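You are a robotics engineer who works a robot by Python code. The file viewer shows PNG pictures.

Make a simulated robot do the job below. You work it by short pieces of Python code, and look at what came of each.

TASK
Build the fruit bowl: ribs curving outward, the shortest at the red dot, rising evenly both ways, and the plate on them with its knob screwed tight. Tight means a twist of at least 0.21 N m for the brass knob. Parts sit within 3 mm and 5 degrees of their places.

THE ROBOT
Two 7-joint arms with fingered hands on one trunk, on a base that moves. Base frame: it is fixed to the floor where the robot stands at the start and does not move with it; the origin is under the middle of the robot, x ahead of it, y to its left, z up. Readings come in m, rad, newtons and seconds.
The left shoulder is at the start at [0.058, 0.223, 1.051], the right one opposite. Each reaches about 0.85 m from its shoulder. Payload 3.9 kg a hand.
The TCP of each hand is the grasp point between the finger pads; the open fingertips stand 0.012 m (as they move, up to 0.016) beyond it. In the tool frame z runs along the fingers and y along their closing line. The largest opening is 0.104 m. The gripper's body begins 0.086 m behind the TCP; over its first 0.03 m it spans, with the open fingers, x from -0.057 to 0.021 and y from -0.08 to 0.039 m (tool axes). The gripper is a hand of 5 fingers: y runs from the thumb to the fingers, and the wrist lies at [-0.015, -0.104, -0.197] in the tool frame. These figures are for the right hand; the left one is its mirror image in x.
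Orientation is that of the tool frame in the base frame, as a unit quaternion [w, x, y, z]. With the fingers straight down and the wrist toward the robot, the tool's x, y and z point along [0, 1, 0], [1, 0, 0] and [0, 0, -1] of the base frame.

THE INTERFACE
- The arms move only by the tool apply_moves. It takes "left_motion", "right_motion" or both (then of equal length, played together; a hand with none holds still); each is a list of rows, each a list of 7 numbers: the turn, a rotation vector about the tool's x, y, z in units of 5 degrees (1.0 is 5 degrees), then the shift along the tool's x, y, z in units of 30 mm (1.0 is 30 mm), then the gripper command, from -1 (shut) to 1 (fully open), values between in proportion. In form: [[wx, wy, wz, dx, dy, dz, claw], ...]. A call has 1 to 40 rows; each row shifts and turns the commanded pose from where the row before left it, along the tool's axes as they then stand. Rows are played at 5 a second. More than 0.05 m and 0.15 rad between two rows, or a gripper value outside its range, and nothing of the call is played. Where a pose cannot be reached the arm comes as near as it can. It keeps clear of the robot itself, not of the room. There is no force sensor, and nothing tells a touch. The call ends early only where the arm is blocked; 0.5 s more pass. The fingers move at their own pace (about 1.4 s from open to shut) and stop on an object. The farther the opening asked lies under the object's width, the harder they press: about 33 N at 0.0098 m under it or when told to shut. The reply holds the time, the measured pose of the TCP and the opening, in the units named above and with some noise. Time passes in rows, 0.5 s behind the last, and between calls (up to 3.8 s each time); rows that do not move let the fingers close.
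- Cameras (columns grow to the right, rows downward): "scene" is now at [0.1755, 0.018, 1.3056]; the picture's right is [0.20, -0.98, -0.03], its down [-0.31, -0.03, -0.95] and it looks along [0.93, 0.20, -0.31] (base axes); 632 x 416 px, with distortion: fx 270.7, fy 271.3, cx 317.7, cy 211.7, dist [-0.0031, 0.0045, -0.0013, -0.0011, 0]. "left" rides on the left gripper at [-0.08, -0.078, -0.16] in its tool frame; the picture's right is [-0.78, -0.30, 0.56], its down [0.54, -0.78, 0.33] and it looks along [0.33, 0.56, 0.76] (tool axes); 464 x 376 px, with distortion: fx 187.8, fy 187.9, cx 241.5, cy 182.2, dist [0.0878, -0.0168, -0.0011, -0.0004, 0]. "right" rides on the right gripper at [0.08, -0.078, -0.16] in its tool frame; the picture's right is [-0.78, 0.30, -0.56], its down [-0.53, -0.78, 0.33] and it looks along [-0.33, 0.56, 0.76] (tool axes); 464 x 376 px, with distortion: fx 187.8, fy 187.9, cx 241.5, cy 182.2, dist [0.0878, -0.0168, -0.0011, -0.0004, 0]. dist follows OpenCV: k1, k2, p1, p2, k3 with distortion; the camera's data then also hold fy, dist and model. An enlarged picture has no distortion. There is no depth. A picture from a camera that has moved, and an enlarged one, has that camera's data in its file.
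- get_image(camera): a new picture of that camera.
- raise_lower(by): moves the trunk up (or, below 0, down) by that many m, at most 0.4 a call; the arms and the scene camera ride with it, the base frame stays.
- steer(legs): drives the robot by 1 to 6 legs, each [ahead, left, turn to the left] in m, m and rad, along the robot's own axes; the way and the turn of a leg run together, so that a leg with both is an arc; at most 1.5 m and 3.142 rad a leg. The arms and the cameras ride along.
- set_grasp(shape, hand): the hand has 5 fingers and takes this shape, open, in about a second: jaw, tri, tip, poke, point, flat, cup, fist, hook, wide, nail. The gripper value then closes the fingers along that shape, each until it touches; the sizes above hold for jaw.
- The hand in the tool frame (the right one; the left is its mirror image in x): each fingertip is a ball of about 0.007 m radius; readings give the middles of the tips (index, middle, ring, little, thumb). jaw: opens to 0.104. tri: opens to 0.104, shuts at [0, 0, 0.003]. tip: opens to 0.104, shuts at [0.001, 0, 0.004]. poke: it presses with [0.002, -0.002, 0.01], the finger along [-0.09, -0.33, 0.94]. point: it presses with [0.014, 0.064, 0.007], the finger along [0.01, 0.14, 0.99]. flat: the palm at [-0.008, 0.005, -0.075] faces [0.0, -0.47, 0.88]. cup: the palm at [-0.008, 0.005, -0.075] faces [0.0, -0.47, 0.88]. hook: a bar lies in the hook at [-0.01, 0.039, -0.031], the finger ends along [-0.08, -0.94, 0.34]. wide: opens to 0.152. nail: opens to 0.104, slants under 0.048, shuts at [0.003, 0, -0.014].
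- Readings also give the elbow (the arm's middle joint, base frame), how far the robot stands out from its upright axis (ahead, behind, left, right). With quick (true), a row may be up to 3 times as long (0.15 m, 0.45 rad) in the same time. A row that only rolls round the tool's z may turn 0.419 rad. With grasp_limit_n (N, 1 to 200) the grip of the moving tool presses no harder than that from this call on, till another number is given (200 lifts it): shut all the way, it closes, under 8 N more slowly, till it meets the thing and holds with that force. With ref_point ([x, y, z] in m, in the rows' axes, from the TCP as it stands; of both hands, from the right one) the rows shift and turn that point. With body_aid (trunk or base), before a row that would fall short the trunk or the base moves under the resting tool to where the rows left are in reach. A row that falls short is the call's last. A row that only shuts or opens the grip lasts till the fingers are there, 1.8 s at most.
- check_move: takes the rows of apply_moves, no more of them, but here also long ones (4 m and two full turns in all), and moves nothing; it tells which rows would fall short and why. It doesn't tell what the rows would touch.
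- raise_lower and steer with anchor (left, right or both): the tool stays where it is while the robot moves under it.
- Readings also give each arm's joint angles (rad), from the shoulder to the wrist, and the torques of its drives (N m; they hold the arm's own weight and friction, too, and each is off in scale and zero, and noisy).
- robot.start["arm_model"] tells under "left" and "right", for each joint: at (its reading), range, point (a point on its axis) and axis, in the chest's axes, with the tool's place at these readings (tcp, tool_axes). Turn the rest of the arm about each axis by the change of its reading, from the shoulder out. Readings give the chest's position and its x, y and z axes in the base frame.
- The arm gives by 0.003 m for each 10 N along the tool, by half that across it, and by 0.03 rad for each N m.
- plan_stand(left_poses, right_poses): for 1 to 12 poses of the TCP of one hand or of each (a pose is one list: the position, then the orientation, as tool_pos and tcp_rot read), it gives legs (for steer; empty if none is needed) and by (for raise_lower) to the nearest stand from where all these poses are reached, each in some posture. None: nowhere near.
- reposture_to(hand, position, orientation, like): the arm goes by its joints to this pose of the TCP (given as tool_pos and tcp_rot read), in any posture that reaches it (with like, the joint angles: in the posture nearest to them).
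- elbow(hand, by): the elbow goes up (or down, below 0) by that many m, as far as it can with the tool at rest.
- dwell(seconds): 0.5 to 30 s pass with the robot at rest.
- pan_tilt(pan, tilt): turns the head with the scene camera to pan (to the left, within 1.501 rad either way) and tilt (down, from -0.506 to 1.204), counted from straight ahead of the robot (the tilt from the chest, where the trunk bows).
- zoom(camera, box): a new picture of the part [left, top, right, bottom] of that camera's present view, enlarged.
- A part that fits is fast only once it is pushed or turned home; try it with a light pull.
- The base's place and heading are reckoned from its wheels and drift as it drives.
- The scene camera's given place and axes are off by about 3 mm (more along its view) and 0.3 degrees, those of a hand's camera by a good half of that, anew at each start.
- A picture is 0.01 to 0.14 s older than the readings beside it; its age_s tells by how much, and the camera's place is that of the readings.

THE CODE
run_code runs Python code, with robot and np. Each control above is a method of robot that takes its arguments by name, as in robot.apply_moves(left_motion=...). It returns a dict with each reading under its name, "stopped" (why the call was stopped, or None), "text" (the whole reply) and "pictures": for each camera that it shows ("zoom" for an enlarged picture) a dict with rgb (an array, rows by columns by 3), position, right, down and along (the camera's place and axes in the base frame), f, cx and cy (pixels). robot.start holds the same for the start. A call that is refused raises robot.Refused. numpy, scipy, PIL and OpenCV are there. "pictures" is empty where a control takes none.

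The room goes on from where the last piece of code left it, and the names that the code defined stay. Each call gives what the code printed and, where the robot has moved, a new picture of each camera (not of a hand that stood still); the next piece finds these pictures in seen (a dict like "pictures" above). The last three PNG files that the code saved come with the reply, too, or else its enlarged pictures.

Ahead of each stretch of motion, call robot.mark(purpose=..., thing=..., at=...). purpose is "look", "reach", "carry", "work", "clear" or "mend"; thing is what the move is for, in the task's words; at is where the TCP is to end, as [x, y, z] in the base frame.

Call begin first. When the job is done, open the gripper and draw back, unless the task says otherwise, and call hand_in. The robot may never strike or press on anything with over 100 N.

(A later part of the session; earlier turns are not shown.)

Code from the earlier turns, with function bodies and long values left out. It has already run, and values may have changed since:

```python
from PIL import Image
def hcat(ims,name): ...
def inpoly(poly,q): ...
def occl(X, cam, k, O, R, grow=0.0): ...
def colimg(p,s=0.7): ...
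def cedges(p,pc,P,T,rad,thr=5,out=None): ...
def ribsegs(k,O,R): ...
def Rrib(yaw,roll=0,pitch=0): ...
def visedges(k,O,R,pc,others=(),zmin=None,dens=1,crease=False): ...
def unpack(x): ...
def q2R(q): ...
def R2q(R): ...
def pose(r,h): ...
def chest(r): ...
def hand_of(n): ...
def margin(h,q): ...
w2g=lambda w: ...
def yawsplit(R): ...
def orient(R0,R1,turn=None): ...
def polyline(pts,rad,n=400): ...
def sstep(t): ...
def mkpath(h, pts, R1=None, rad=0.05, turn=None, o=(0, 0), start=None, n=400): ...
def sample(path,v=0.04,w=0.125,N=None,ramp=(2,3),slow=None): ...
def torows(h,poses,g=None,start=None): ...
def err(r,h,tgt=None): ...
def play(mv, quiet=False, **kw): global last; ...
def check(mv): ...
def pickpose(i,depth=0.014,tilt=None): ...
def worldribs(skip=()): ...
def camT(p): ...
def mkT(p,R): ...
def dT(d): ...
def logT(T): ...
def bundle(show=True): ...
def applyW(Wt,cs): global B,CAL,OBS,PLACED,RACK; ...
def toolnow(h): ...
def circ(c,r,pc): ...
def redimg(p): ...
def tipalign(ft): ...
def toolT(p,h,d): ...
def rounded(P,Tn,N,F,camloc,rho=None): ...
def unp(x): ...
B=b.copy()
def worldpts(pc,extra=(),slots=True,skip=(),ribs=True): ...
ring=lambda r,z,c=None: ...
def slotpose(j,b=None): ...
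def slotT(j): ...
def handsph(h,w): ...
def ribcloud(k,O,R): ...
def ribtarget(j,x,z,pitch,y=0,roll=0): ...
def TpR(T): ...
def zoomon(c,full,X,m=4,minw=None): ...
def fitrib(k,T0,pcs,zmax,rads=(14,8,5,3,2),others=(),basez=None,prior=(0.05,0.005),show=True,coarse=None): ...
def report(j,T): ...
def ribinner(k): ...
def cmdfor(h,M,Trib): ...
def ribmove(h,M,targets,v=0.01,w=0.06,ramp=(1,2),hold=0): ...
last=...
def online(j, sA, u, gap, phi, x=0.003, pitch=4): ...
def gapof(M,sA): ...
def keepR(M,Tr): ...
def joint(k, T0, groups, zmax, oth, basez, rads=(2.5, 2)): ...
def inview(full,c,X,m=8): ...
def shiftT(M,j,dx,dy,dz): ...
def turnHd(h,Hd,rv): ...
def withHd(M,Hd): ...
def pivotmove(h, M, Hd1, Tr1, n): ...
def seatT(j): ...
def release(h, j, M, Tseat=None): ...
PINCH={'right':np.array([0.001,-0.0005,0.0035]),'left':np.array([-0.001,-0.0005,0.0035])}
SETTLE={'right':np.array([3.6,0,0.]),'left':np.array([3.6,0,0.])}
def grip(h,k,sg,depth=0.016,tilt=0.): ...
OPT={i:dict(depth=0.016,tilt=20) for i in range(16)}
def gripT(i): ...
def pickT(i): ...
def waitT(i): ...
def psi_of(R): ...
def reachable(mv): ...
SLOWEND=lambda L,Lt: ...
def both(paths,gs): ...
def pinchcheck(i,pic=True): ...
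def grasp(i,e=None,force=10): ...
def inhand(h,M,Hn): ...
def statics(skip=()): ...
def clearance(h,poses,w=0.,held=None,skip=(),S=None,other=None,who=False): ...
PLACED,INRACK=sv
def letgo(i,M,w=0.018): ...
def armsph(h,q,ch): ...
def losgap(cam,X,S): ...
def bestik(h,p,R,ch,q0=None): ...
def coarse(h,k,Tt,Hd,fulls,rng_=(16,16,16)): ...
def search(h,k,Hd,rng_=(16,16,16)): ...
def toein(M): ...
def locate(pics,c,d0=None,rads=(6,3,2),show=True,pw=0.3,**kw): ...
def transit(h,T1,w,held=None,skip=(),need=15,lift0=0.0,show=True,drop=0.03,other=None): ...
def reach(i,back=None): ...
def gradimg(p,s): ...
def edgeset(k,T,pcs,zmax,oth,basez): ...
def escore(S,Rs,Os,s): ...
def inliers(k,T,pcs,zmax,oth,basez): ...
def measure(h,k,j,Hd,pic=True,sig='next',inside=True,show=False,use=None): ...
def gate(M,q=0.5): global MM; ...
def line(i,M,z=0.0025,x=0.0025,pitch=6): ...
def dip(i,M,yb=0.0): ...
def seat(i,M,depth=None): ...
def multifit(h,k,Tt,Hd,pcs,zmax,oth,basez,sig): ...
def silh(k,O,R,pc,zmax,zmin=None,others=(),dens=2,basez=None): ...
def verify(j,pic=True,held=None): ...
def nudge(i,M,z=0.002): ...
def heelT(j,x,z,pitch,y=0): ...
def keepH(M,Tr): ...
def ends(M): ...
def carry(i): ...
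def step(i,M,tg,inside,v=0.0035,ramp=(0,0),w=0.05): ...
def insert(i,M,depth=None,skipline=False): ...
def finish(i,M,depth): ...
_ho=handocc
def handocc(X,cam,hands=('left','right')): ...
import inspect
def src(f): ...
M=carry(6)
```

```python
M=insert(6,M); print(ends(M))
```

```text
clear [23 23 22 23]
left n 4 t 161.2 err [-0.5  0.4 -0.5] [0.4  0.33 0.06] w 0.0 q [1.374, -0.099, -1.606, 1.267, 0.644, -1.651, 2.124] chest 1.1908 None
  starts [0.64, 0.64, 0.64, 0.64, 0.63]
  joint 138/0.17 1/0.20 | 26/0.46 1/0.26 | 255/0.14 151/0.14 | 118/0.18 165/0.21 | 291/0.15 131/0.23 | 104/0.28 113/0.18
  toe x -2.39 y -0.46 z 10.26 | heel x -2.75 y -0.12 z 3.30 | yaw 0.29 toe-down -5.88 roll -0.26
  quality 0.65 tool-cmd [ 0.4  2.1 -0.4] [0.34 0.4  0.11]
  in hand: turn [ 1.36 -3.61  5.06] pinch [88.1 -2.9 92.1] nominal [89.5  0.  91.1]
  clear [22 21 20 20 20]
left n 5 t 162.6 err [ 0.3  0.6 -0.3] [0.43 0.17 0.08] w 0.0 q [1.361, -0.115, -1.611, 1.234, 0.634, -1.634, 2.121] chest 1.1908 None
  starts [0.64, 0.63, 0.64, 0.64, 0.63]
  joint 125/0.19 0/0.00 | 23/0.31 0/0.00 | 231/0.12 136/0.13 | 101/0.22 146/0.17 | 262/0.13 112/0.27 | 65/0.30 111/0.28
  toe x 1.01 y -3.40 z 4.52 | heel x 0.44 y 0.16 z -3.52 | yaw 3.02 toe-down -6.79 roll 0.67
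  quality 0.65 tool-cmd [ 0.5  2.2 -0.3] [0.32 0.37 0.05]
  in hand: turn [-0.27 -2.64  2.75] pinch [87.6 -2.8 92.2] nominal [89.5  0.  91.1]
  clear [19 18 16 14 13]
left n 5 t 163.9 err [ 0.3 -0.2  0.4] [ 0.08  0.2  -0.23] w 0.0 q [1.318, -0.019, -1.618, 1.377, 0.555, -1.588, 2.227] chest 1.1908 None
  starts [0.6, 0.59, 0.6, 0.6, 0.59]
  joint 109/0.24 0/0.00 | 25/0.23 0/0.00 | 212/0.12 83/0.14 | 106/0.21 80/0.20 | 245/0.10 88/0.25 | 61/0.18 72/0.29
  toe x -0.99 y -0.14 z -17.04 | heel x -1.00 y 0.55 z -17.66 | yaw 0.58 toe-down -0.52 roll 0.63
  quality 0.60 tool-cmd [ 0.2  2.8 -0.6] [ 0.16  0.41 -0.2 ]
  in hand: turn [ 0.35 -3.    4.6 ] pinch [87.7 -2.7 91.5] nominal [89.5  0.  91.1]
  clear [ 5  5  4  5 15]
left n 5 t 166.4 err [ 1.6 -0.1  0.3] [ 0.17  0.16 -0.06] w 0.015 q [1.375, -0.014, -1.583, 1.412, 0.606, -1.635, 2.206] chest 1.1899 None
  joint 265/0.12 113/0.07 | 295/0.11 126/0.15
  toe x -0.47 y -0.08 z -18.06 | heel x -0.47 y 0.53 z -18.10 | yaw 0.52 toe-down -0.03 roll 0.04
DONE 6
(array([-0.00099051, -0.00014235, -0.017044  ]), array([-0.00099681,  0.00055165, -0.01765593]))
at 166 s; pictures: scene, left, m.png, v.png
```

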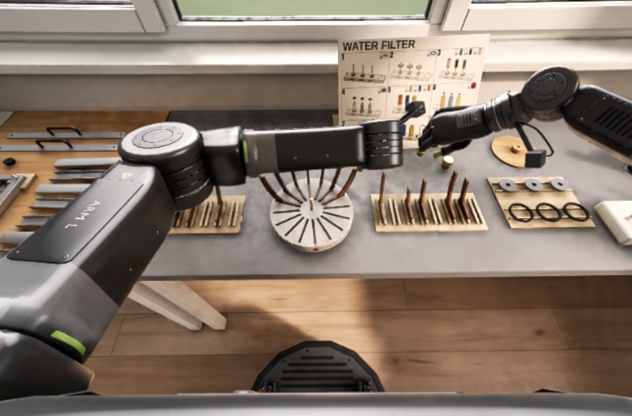

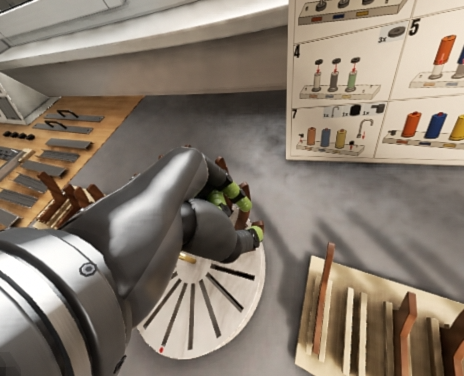

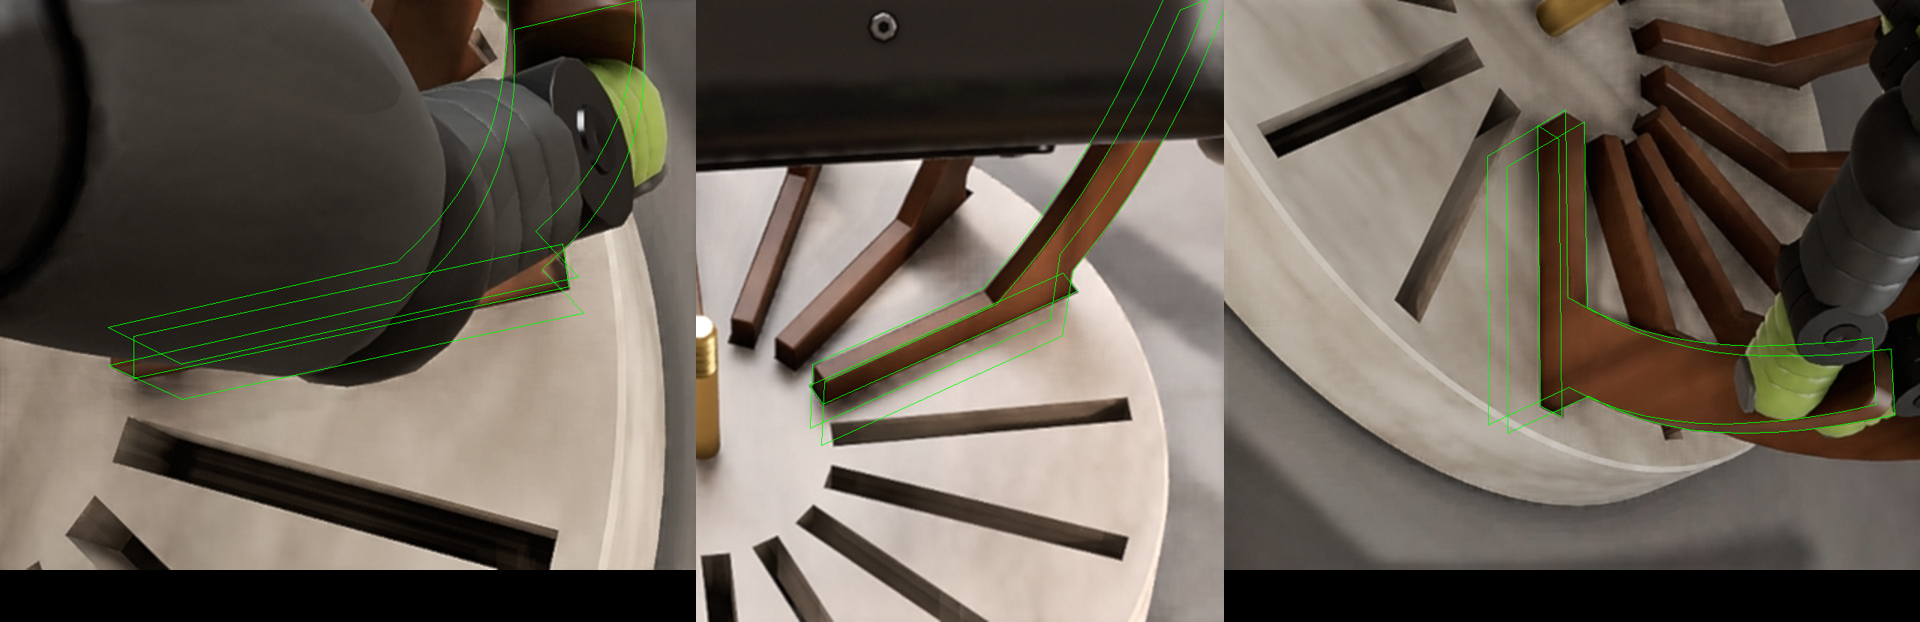

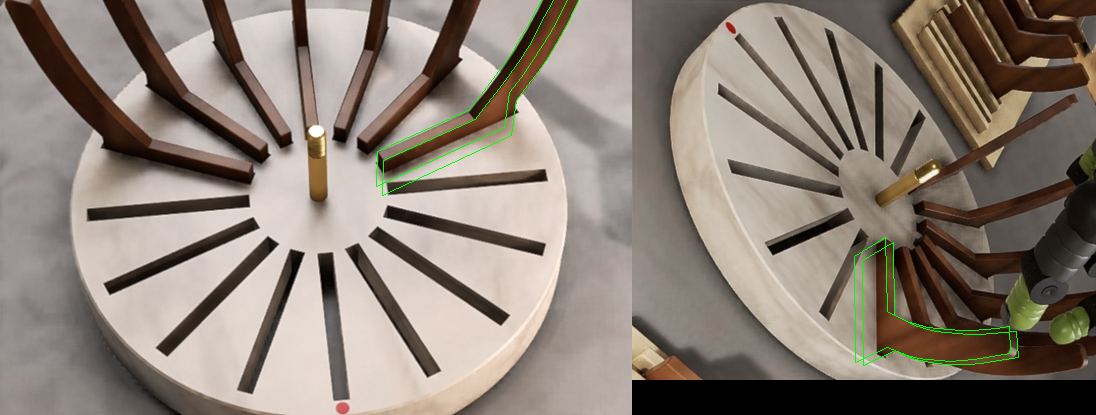

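```python
e=reach(7,back=9); print(e)
```

```text
arch 0.925 turn 0 clear [74 73 72 70 65 60 55 51 46 42 38 33 29 25 21 17 13 10  8  7  6  6  7]
  arch 0.950 turn -126 clear [15 27 31 36 44 45 49 45 45 43 39 38 31 31 35 42 48 55 66 64 64 66 66]
  hand gap 71
right n 22 t 171.8 err [-0.5  1.2 -0.4] [ 0.18 -0.26 -0.37] w 0.0211 q [1.292, 0.859, -1.559, 1.515, 1.963, -0.679, -1.325] chest 1.1921 None
left n 22 t 171.8 err [-0.   0.5 -0.6] [-0.16 -0.06 -0.34] w 0.0161 q [1.4, 1.089, -1.482, 1.496, 2.143, -0.925, -1.48] chest 1.1921 None
  right n 700 med 0.22 [-0.09 -0.09  0.06] [-0.9  1.4  2.2]
  pinch error (rib frame mm) [-0.4  1.1 -0.8] tips [[0.0005, 0.0162, 0.0041], [0.0005, -0.0174, 0.0029]]
[-0.00036092  0.00112339 -0.00083042]
at 172 s; pictures: scene, right, left, p.png
```

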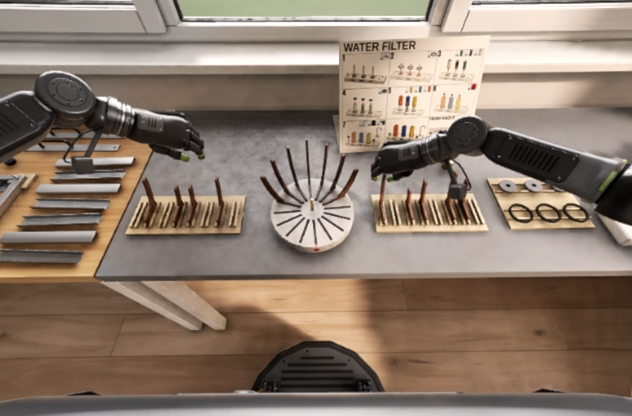

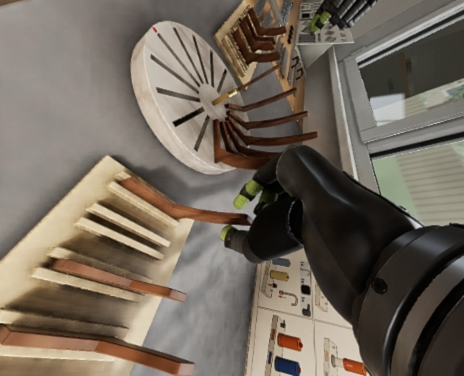

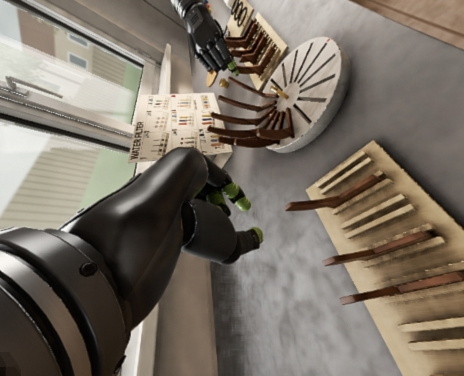

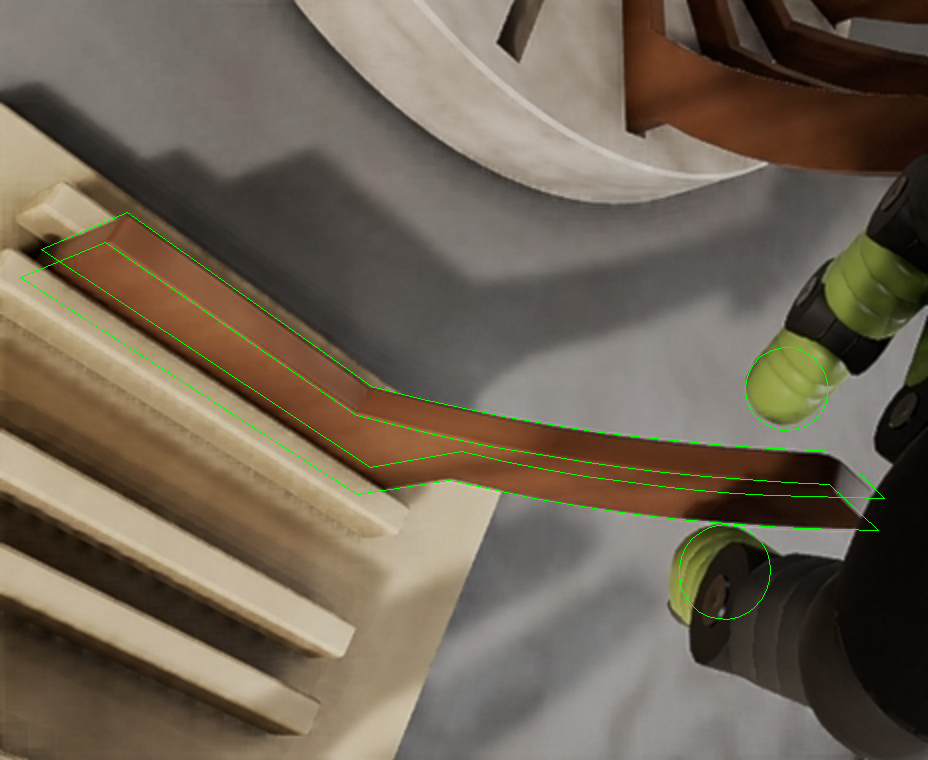

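```python
verify(-5); print(last['left_fingertips']); grasp(7,e); M=carry(7); print(ends(M))
```

```text
joint 288/0.09 152/0.10 | 325/0.11 140/0.15
  toe x -0.63 y -0.05 z -18.04 | heel x -0.63 y -0.19 z -18.23 | yaw -0.12 toe-down -0.15 roll 0.06
[[-0.0008, 0.0168, 0.0049], [0.0079, -0.0037, -0.0475], [0.0245, -0.0068, -0.0554], [0.0359, -0.0075, -0.0619], [-0.0002, -0.0182, 0.0043]]
right n 1 t 173.1 err [-0.6  0.7 -0.3] [ 0.16 -0.25 -0.24] w 0.0035 q [1.292, 0.859, -1.557, 1.515, 1.963, -0.679, -1.326] chest 1.1921 None
  tips [0.0016, 0.0065, 0.004] [-0.0008, -0.0091, 0.0022]
  arch 0.925 turn -85 clear [30 32 34 37 40 41 41 41 41 40 40 39 38 37 35 33 28 26 25 23 19 15 10]
right n 18 t 178.0 err [0.1 0.4 0.8] [-0.1  -0.26 -0.07] w 0.0035 q [1.346, 0.564, -1.613, 1.946, 0.529, -1.524, 1.307] chest 1.1908 None
  tips [0.001, 0.0073, 0.0042] [-0.0003, -0.0085, 0.0016]
  starts [0.63, 0.64, 0.63, 0.63, 0.63]
  joint 276/0.23 138/0.24 | 49/0.38 127/0.39 | 264/0.12 128/0.15 | 131/0.22 130/0.16 | 360/0.16 91/0.14 | 153/0.20 92/0.10
  toe x -0.98 y -2.05 z 16.42 | heel x -1.19 y -0.80 z 11.19 | yaw 1.06 toe-down -4.41 roll -1.12
  quality 0.68 tool-cmd [-0.4  1.4  0.2] [-0.01 -0.28 -0.02]
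  in hand: turn [ 0.96 -2.05 -1.65] pinch [86.2 -1.8 79.2] nominal [86.3  0.  80.2]
(array([-0.0009787 , -0.00205298,  0.01642155]), array([-0.00119171, -0.00080454,  0.01119057]))
at 178 s; pictures: scene, right, v.png, m.png
```

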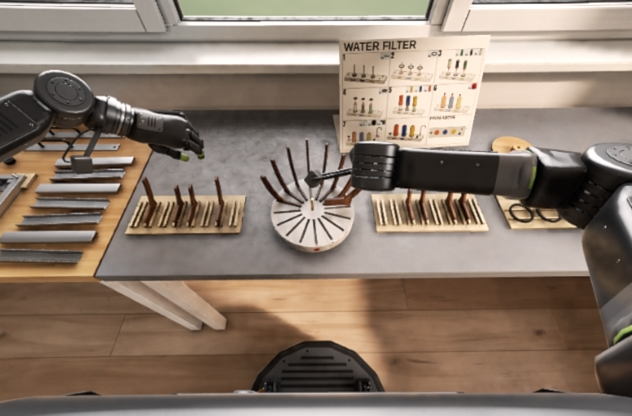

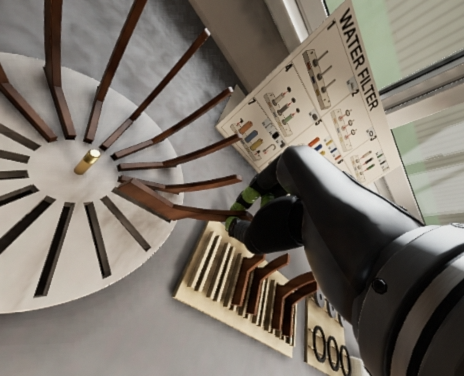

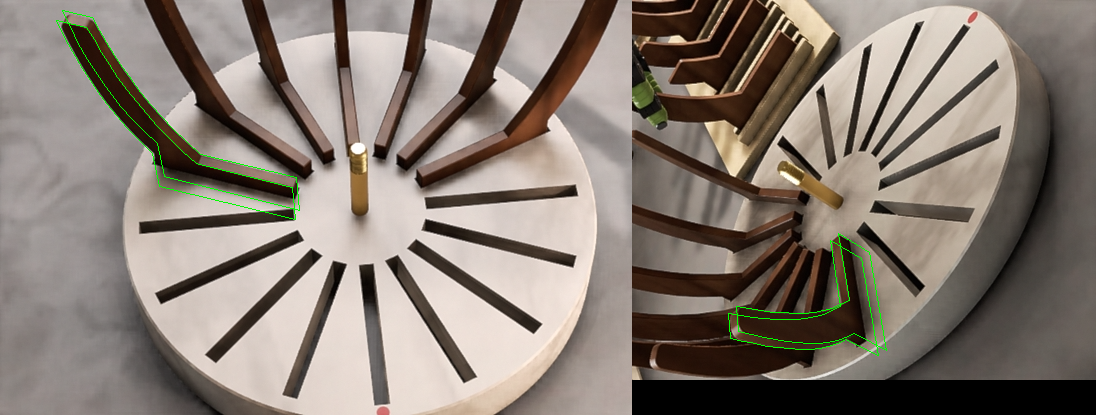

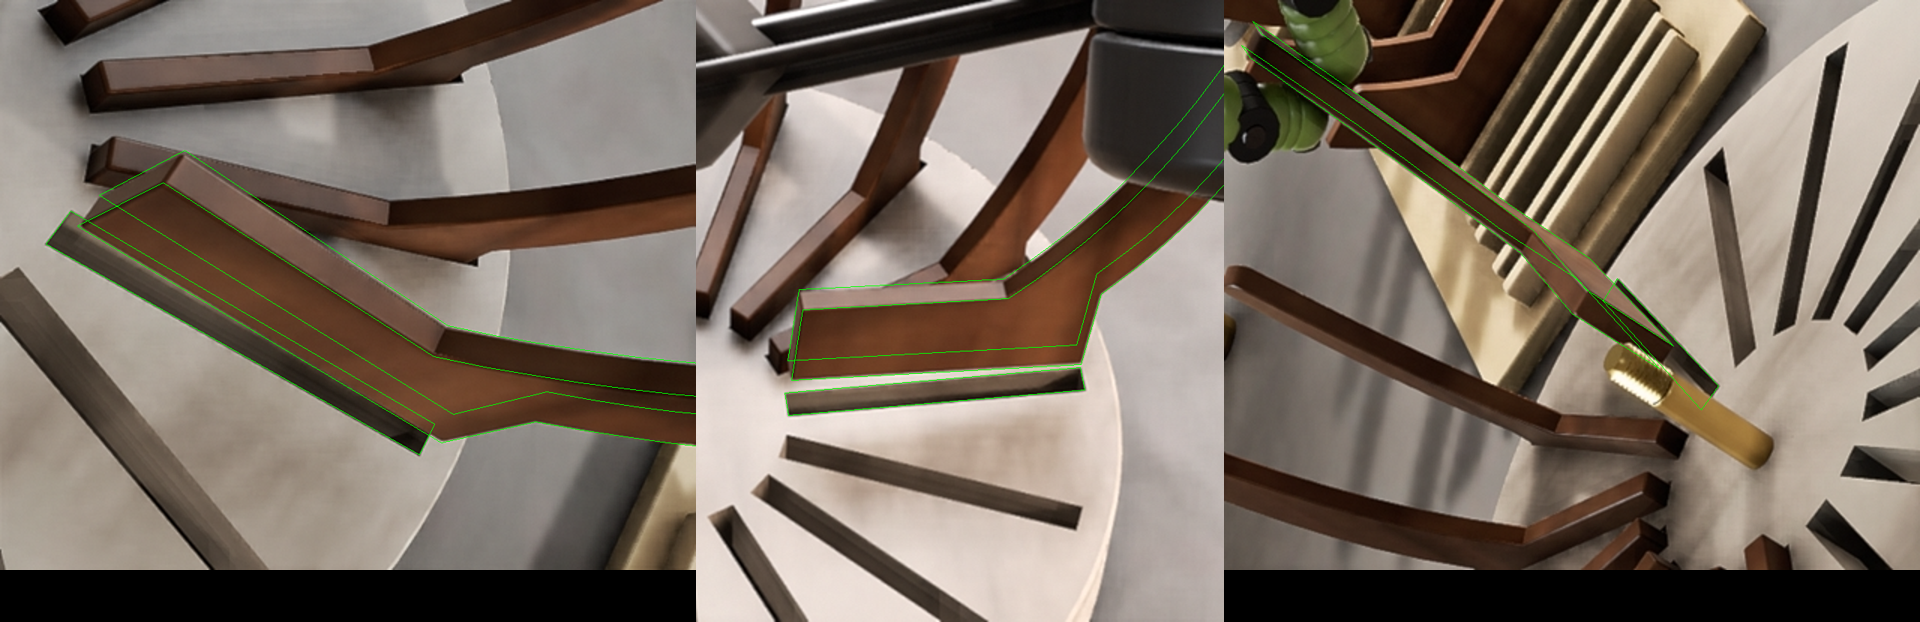

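```python
M=insert(7,M); print(ends(M))
```

```text
clear [21 20 19]
right n 3 t 178.9 err [1.1 0.3 1.6] [-0.14  0.11  0.04] w 0.0035 q [1.319, 0.576, -1.613, 1.944, 0.497, -1.503, 1.339] chest 1.1908 None
  starts [0.61, 0.61, 0.61, 0.61, 0.61]
  joint 258/0.20 138/0.28 | 46/0.52 128/0.23 | 251/0.12 127/0.25 | 124/0.23 127/0.21 | 380/0.16 85/0.09 | 158/0.21 86/0.12
  toe x -1.27 y 0.36 z 9.89 | heel x -1.64 y 0.57 z 2.75 | yaw 0.18 toe-down -6.03 roll -0.36
  quality 0.66 tool-cmd [ 0.6  0.5 -0.2] [-0.11 -0.06  0.15]
  in hand: turn [ 1.11 -1.89 -1.71] pinch [85.9 -1.9 79.1] nominal [86.3  0.  80.2]
  clear [19 18 17 17 17]
right n 5 t 180.3 err [ 0.6 -0.2 -0.1] [-0.16 -0.05  0.05] w 0.0035 q [1.323, 0.581, -1.639, 1.944, 0.49, -1.485, 1.356] chest 1.1898 None
  starts [0.59, 0.59, 0.59, 0.59, 0.59]
  joint 249/0.17 125/0.26 | 33/0.83 102/0.43 | 243/0.13 104/0.38 | 119/0.37 105/0.25 | 365/0.16 82/0.10 | 151/0.22 83/0.14
  toe x 0.99 y -0.07 z 3.22 | heel x 0.56 y -0.12 z -4.37 | yaw -0.04 toe-down -6.42 roll -0.55
  quality 0.61 tool-cmd [ 0.7  1.  -0.4] [-0.05  0.09  0.11]
  in hand: turn [ 1.21 -1.55 -1.53] pinch [85.9 -2.  79.4] nominal [86.3  0.  80.2]
  clear [16 16 14 12 12]
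right n 5 t 181.6 err [-0.6 -0.2 -0.6] [ 0.04 -0.01 -0.23] w 0.0035 q [1.312, 0.492, -1.684, 1.899, 0.436, -1.583, 1.358] chest 1.1899 None
  starts [0.62, 0.62, 0.62, 0.62, 0.62]
  joint 273/0.16 97/0.16 | 31/1.01 86/0.41 | 238/0.13 37/0.22 | 118/0.27 38/0.29 | 355/0.16 62/0.21 | 160/0.20 55/0.13
  toe x 0.64 y -0.27 z -17.82 | heel x 0.63 y -0.47 z -18.21 | yaw -0.17 toe-down -0.33 roll 0.02
  quality 0.62 tool-cmd [-0.1  0.6 -0.4] [ 0.02  0.11 -0.28]
  in hand: turn [ 1.02 -1.61 -1.88] pinch [85.6 -2.  79.1] nominal [86.3  0.  80.2]
  clear [ 6  6  6  6 13]
right n 5 t 183.9 err [-1.5  1.9 -0.1] [ 0.04 -0.01 -0.23] w 0.0183 q [1.358, 0.499, -1.632, 1.944, 0.497, -1.639, 1.325] chest 1.1899 None
  joint 224/0.10 89/0.15 | 374/0.12 88/0.10 | 272/0.14 134/0.13
  toe x 0.59 y 0.32 z -17.79 | heel x 0.59 y -0.16 z -18.09 | yaw -0.41 toe-down -0.25 roll -0.06
DONE 7
(array([ 0.0006361 , -0.0002726 , -0.01782013]), array([ 0.00063472, -0.00046911, -0.01820724]))
at 184 s; pictures: scene, right, m.png, v.png
```

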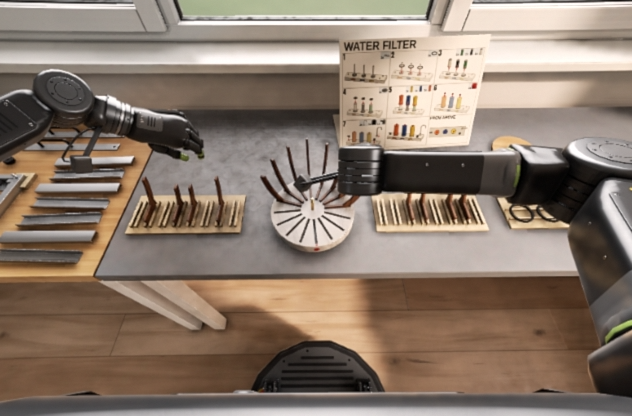

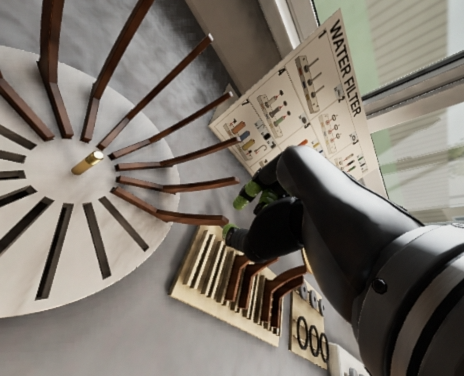

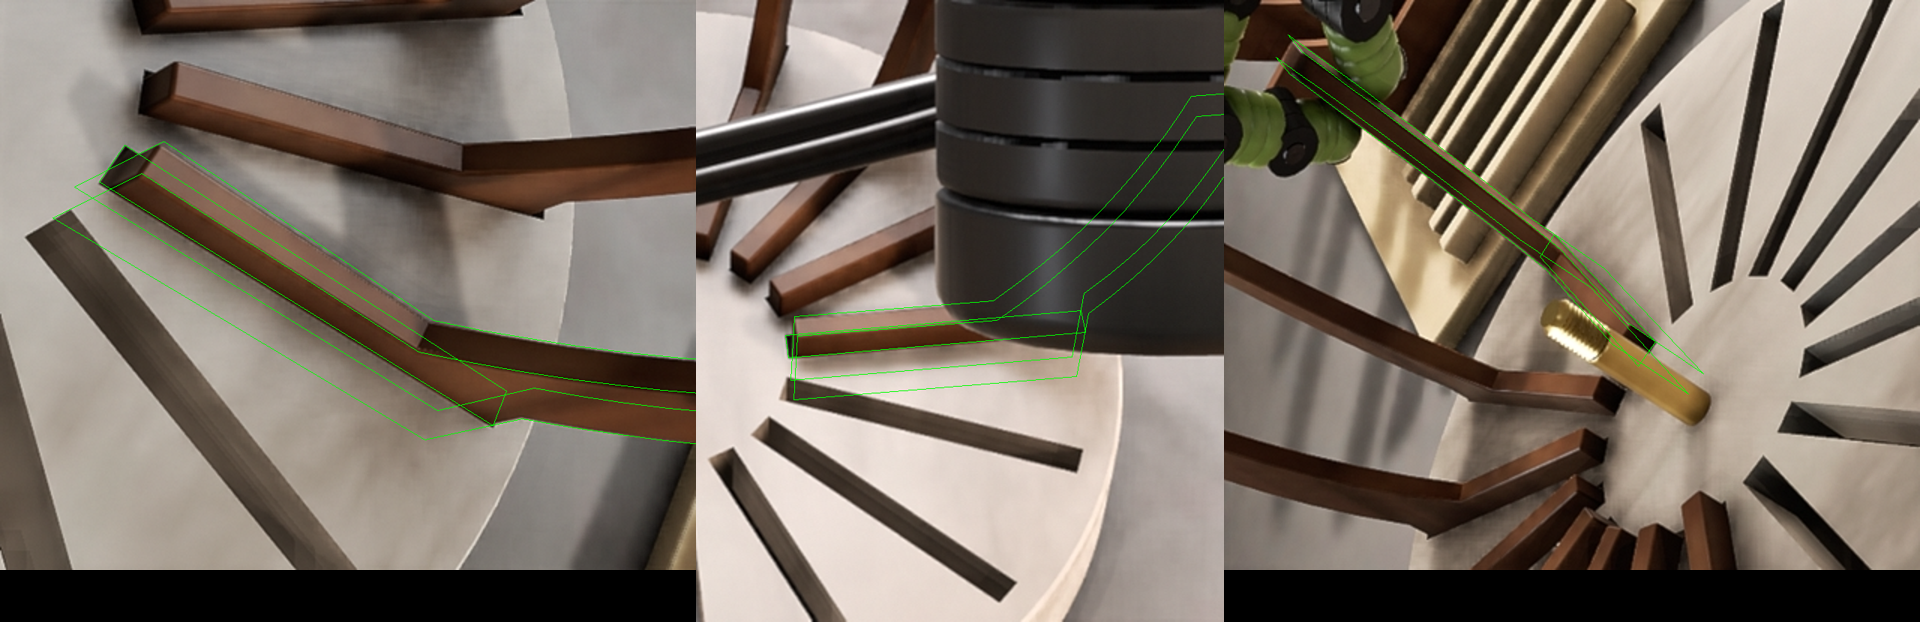

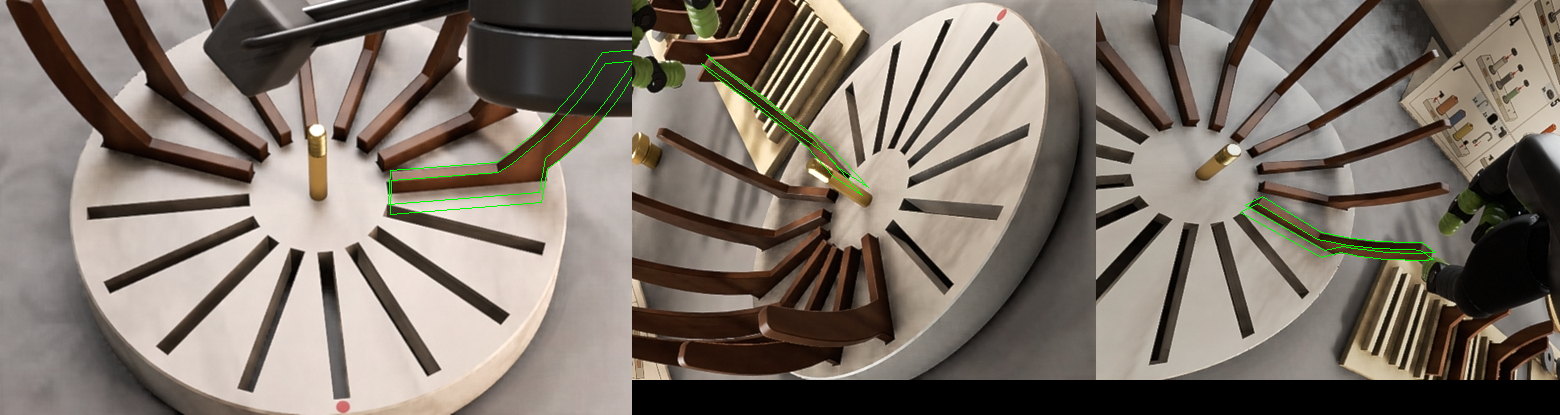

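```python
e=reach(8); print(e)
```

```text
arch 0.924 turn -97 clear [14 21 24 29 35 43 51 59 67 71 62 56 52 51 51 47 38 29 21 14  9  6  7]
right n 19 t 188.1 err [-0.7 -0.5  1.9] [ 0.18  0.02 -0.31] w 0.0207 q [1.096, 0.771, -1.299, 1.623, 0.506, -1.847, 2.484] chest 1.1881 None
  right n 138 med 0.36 [-0.54  0.12  0.04] [-0.3  1.1  1.8]
  pinch error (rib frame mm) [-1.   0.5  1.5] tips [[-0.0003, 0.017, 0.0041], [-0.0006, -0.0178, 0.003]]
  poor view; by the readings [-0.5 -0.6  1.9]
None
at 188 s; pictures: scene, right, p.png
```

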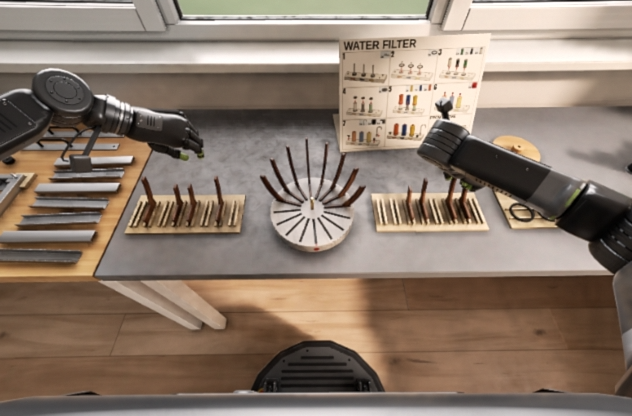

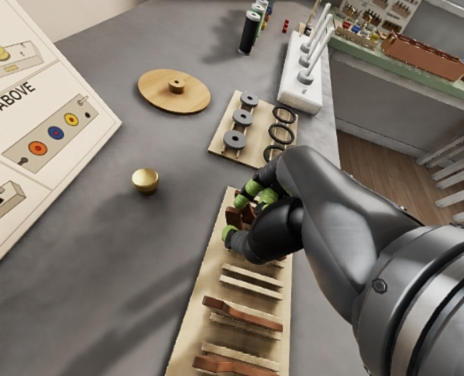

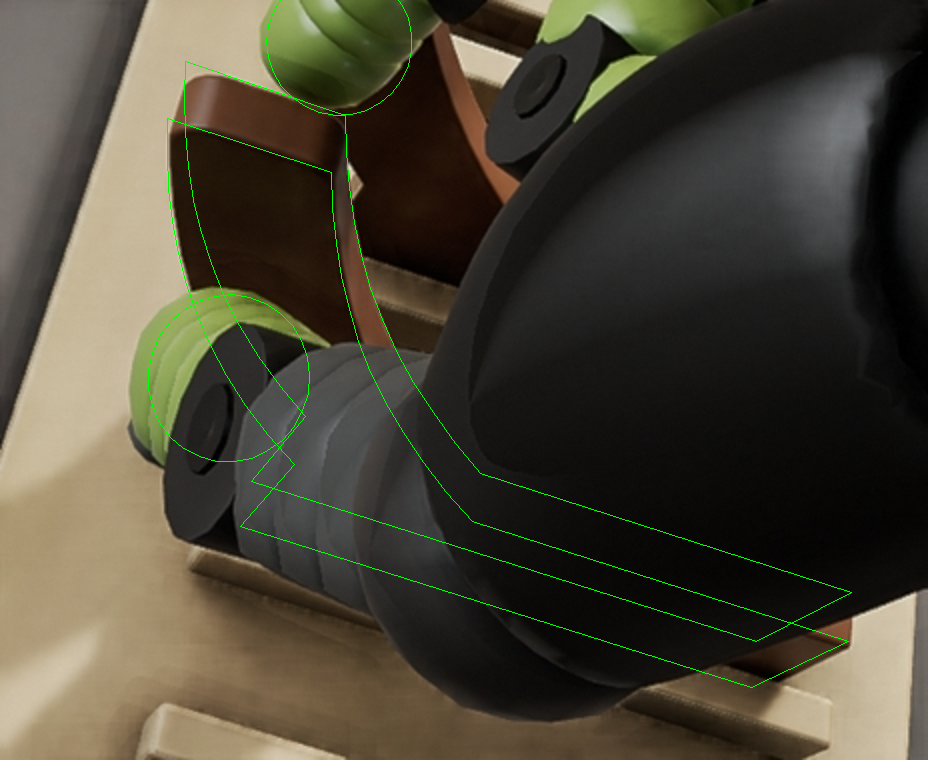

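```python
S5={}
S5['P']=robot.zoom(camera='right',box=[128,52,222,128])['pictures']['zoom']
S5['K']=robot.zoom(camera='right',box=[115,156,177,206])['pictures']['zoom']
S5['full']=robot.get_image(camera='right')['pictures']['right']
hcat([Image.fromarray(S5['P']['rgb']),Image.fromarray(S5['K']['rgb'])],'pk.png')
grasp(8,e); M=carry(8); print(ends(M))
```

```text
right n 1 t 189.5 err [-0.8 -0.4  1.8] [ 0.14 -0.08 -0.19] w 0.0 q [1.096, 0.771, -1.299, 1.623, 0.506, -1.847, 2.482] chest 1.1881 None
  tips [0.0044, 0.0017, 0.0037] [0.0007, -0.013, 0.004]
  arch 0.995 turn 96 clear [16 30 29 36 61 55 49 56 72 78 52 30 22 26 36 45 54 54 58 53 38 24 14]
right n 22 t 194.4 err [ 0.1 -0.2 -2.3] [-0.12 -0.21 -0.05] w 0.0008 q [1.255, 0.094, -1.543, 1.648, 0.504, -1.354, 1.655] chest 1.1898 None
  tips [0.0029, 0.0061, 0.0033] [0.0009, -0.0105, 0.0035]
  starts [0.74, 0.74, 0.75, 0.74, 0.75]
  joint 171/0.13 35/0.20 | 35/0.76 39/0.11 | 176/0.11 74/0.10 | 111/0.20 74/0.11 | 274/0.17 66/0.24 | 119/0.31 64/0.20
  toe x 3.82 y -6.98 z 11.19 | heel x 3.57 y -3.19 z 6.84 | yaw 3.20 toe-down -3.66 roll 0.56
  quality 0.73 tool-cmd [ 2.2 -0.7 -2.3] [-0.08 -0.19 -0.1 ]
  in hand: turn [ 1.71  3.04 -2.71] pinch [83.3  0.6 80.6] nominal [86.3 -0.  80.2]
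(array([ 0.00381685, -0.00697724,  0.01118565]), array([ 0.00357242, -0.00319081,  0.00684481]))
at 194 s; pictures: scene, right, pk.png, m.png
```

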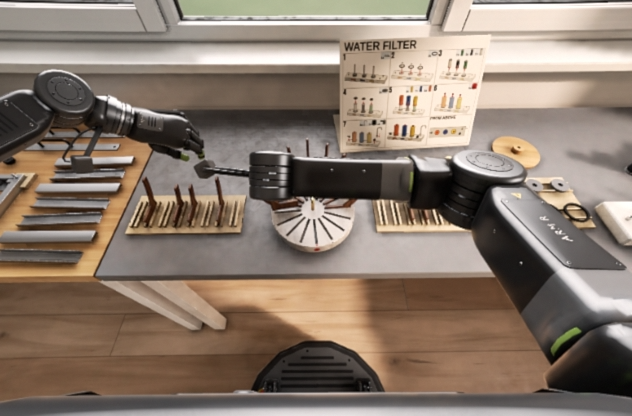

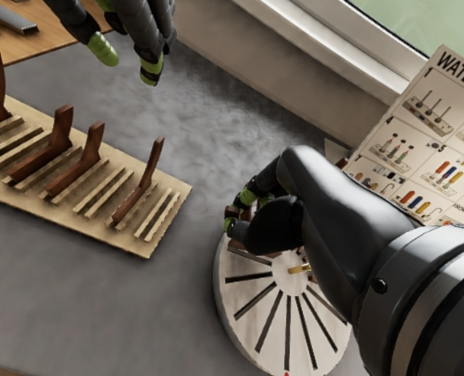

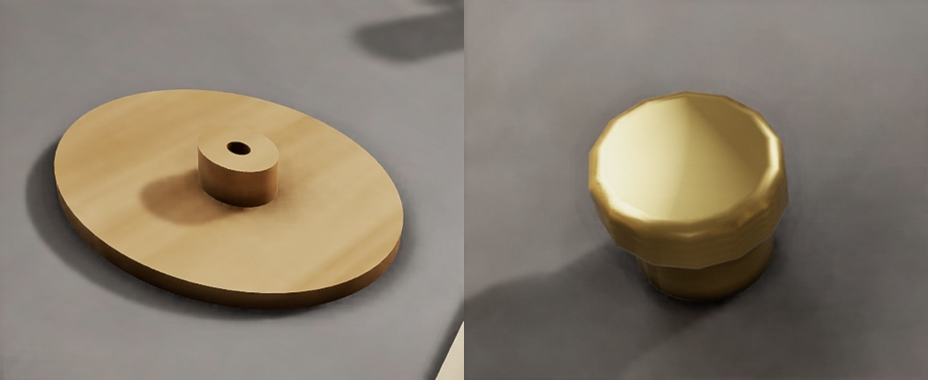

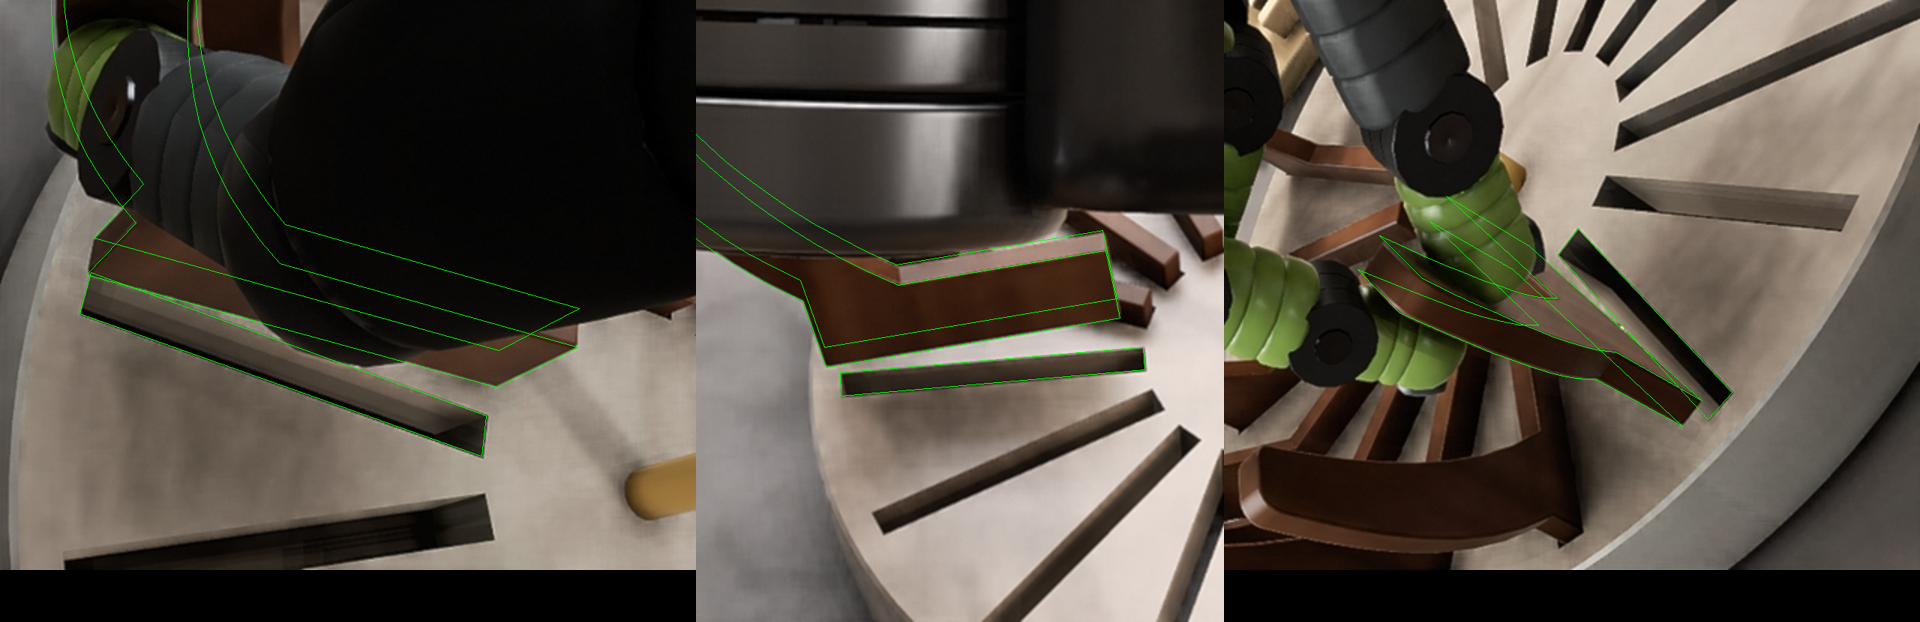

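```python
M=insert(8,M); print(ends(M))
```

```text
clear [23 23 23]
right n 3 t 195.3 err [ 0.6  1.8 -0.4] [-0.13 -0.25 -0.34] w 0.0008 q [1.251, 0.061, -1.559, 1.642, 0.476, -1.44, 1.7] chest 1.1898 None
  starts [0.58, 0.57, 0.57, 0.58, 0.57]
  joint 151/0.15 38/0.36 | 28/0.74 44/0.24 | 167/0.12 32/0.13 | 102/0.25 35/0.11 | 252/0.17 56/0.17 | 99/0.41 58/0.19
  toe x -0.50 y 1.48 z 11.62 | heel x -0.88 y 1.50 z 4.45 | yaw 0.02 toe-down -6.05 roll 0.08
  quality 0.59 tool-cmd [ 1.4  0.8 -0.4] [ 0.02 -0.12 -0.26]
  in hand: turn [ 1.73  2.91 -2.9 ] pinch [83.2  0.3 81.1] nominal [86.3 -0.  80.2]
  clear [21 20 19 18 19 19]
right n 6 t 196.9 err [1.1 0.1 0.1] [-0.14 -0.26 -0.18] w 0.0008 q [1.251, 0.056, -1.581, 1.625, 0.473, -1.417, 1.712] chest 1.1899 None
  starts [0.59, 0.64, 0.6, 0.62, 0.63]
  joint 141/0.13 19/0.23 | 22/0.38 19/0.12 | 156/0.10 14/0.11 | 93/0.23 14/0.12 | 236/0.15 53/0.17 | 85/0.42 52/0.24
  toe x 0.63 y 0.44 z 3.42 | heel x 0.26 y 0.13 z -3.59 | yaw -0.26 toe-down -5.92 roll 0.01
  quality 0.58 tool-cmd [ 0.5 -0.6 -0.8] [-0.22 -0.23 -0.17]
  in hand: turn [ 1.75  3.22 -2.49] pinch [83.3  0.7 80.1] nominal [86.3 -0.  80.2]
  clear [17 16 14 13 11]
right n 5 t 198.3 err [-0.6  1.6  0.5] [-0.17 -0.1  -0.01] w 0.0008 q [1.194, 0.134, -1.564, 1.67, 0.424, -1.318, 1.756] chest 1.1899 None
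  starts [0.73, 0.73, 0.73, 0.69, 0.69]
  joint 115/0.18 3/0.39 | 25/0.55 3/0.04 | 227/0.15 44/0.08 | 65/0.43 44/0.09
  toe x -0.96 y -0.81 z -22.38 | heel x -0.99 y 0.19 z -20.57 | yaw 0.85 toe-down 1.52 roll 0.77
  quality 0.76 tool-cmd [-0.1  0.3 -1.2] [-0.33 -0.03 -0.06]
  in hand: turn [ 2.67  4.54 -3.22] pinch [87.2  1.7 82.4] nominal [86.3 -0.  80.2]
  clear [ 6  6  5  5 14]
right n 5 t 200.7 err [-1.8  0.5  0.3] [-0.17 -0.1  -0.01] w 0.0174 q [1.255, 0.14, -1.522, 1.721, 0.492, -1.379, 1.74] chest 1.1895 None
  joint 157/0.09 101/0.08 | 274/0.14 100/0.14
  toe x 0.32 y -0.05 z -18.13 | heel x 0.32 y 0.22 z -18.18 | yaw 0.22 toe-down -0.04 roll 0.02
DONE 8
(array([-0.00095874, -0.00080823, -0.02237736]), array([-0.00099011,  0.00019477, -0.02057235]))
at 201 s; pictures: scene, right, m.png, v.png
```

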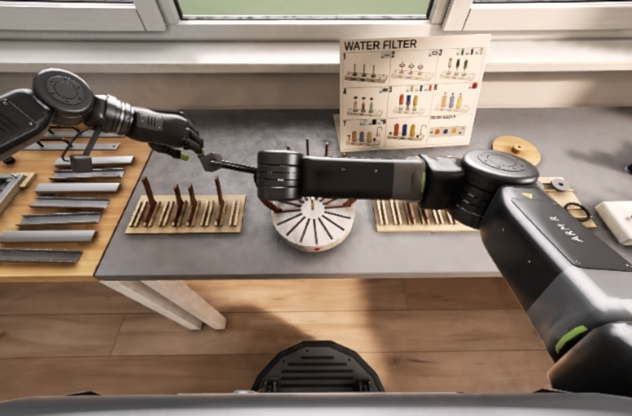

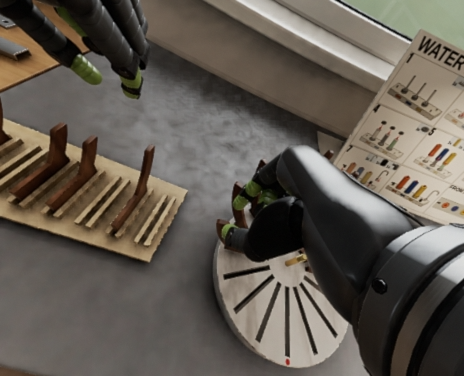

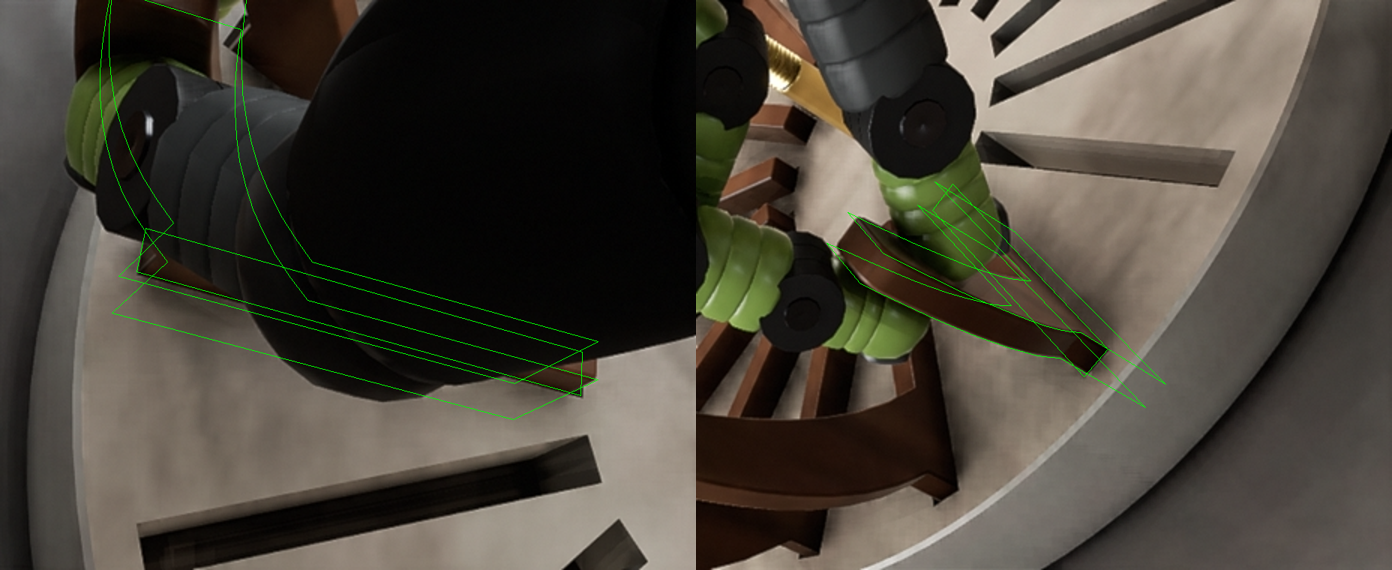

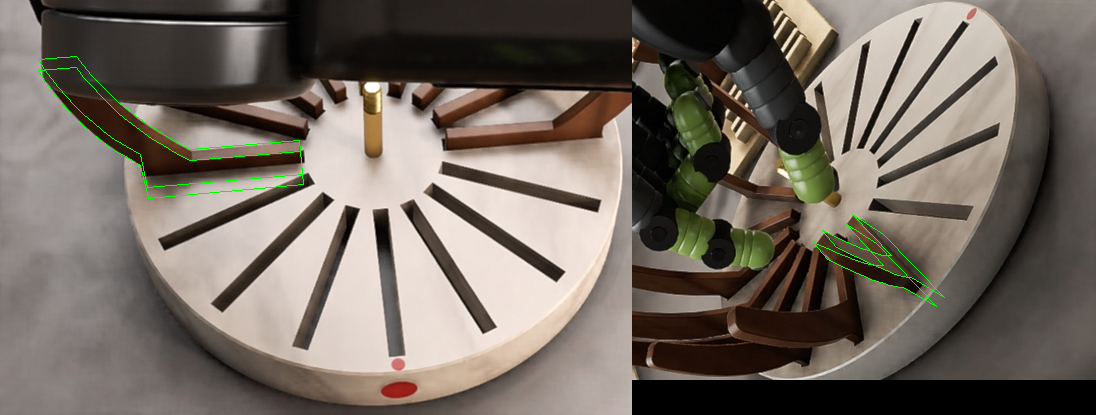

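```python
e=reach(9,back=11); print(e)
```

```text
arch 0.894 turn -0 clear [67 63 59 55 51 47 43 39 35 31 28 24 21 18 15 12 10  7  6  5  5  5  6]
  arch 0.950 turn 91 clear [15 30 41 52 63 75 82 81 84 81 66 55 49 46 47 51 59 69 81 86 78 75 75]
  hand gap 113
left n 19 t 205.6 err [ 0.1  0.4 -0.2] [-0.18 -0.05 -0.23] w 0.0161 q [1.251, 1.0, -1.522, 1.457, 2.129, -0.75, -1.555] chest 1.1873 None
right n 19 t 205.6 err [1.  0.9 0.4] [-0.33 -0.18 -0.1 ] w 0.0195 q [1.339, 1.073, -1.372, 1.504, 2.086, -0.981, -1.461] chest 1.1873 None
  left n 627 med 0.21 [ 0.22 -0.07  0.11] [0.9 0.8 1.5]
  pinch error (rib frame mm) [ 1.2 -0.5  0.5] tips [[-0.0008, 0.0168, 0.0049], [-0.0002, -0.0182, 0.0043]]
[ 0.00121337 -0.00047293  0.00045135]
at 206 s; pictures: scene, right, left, p.png
```

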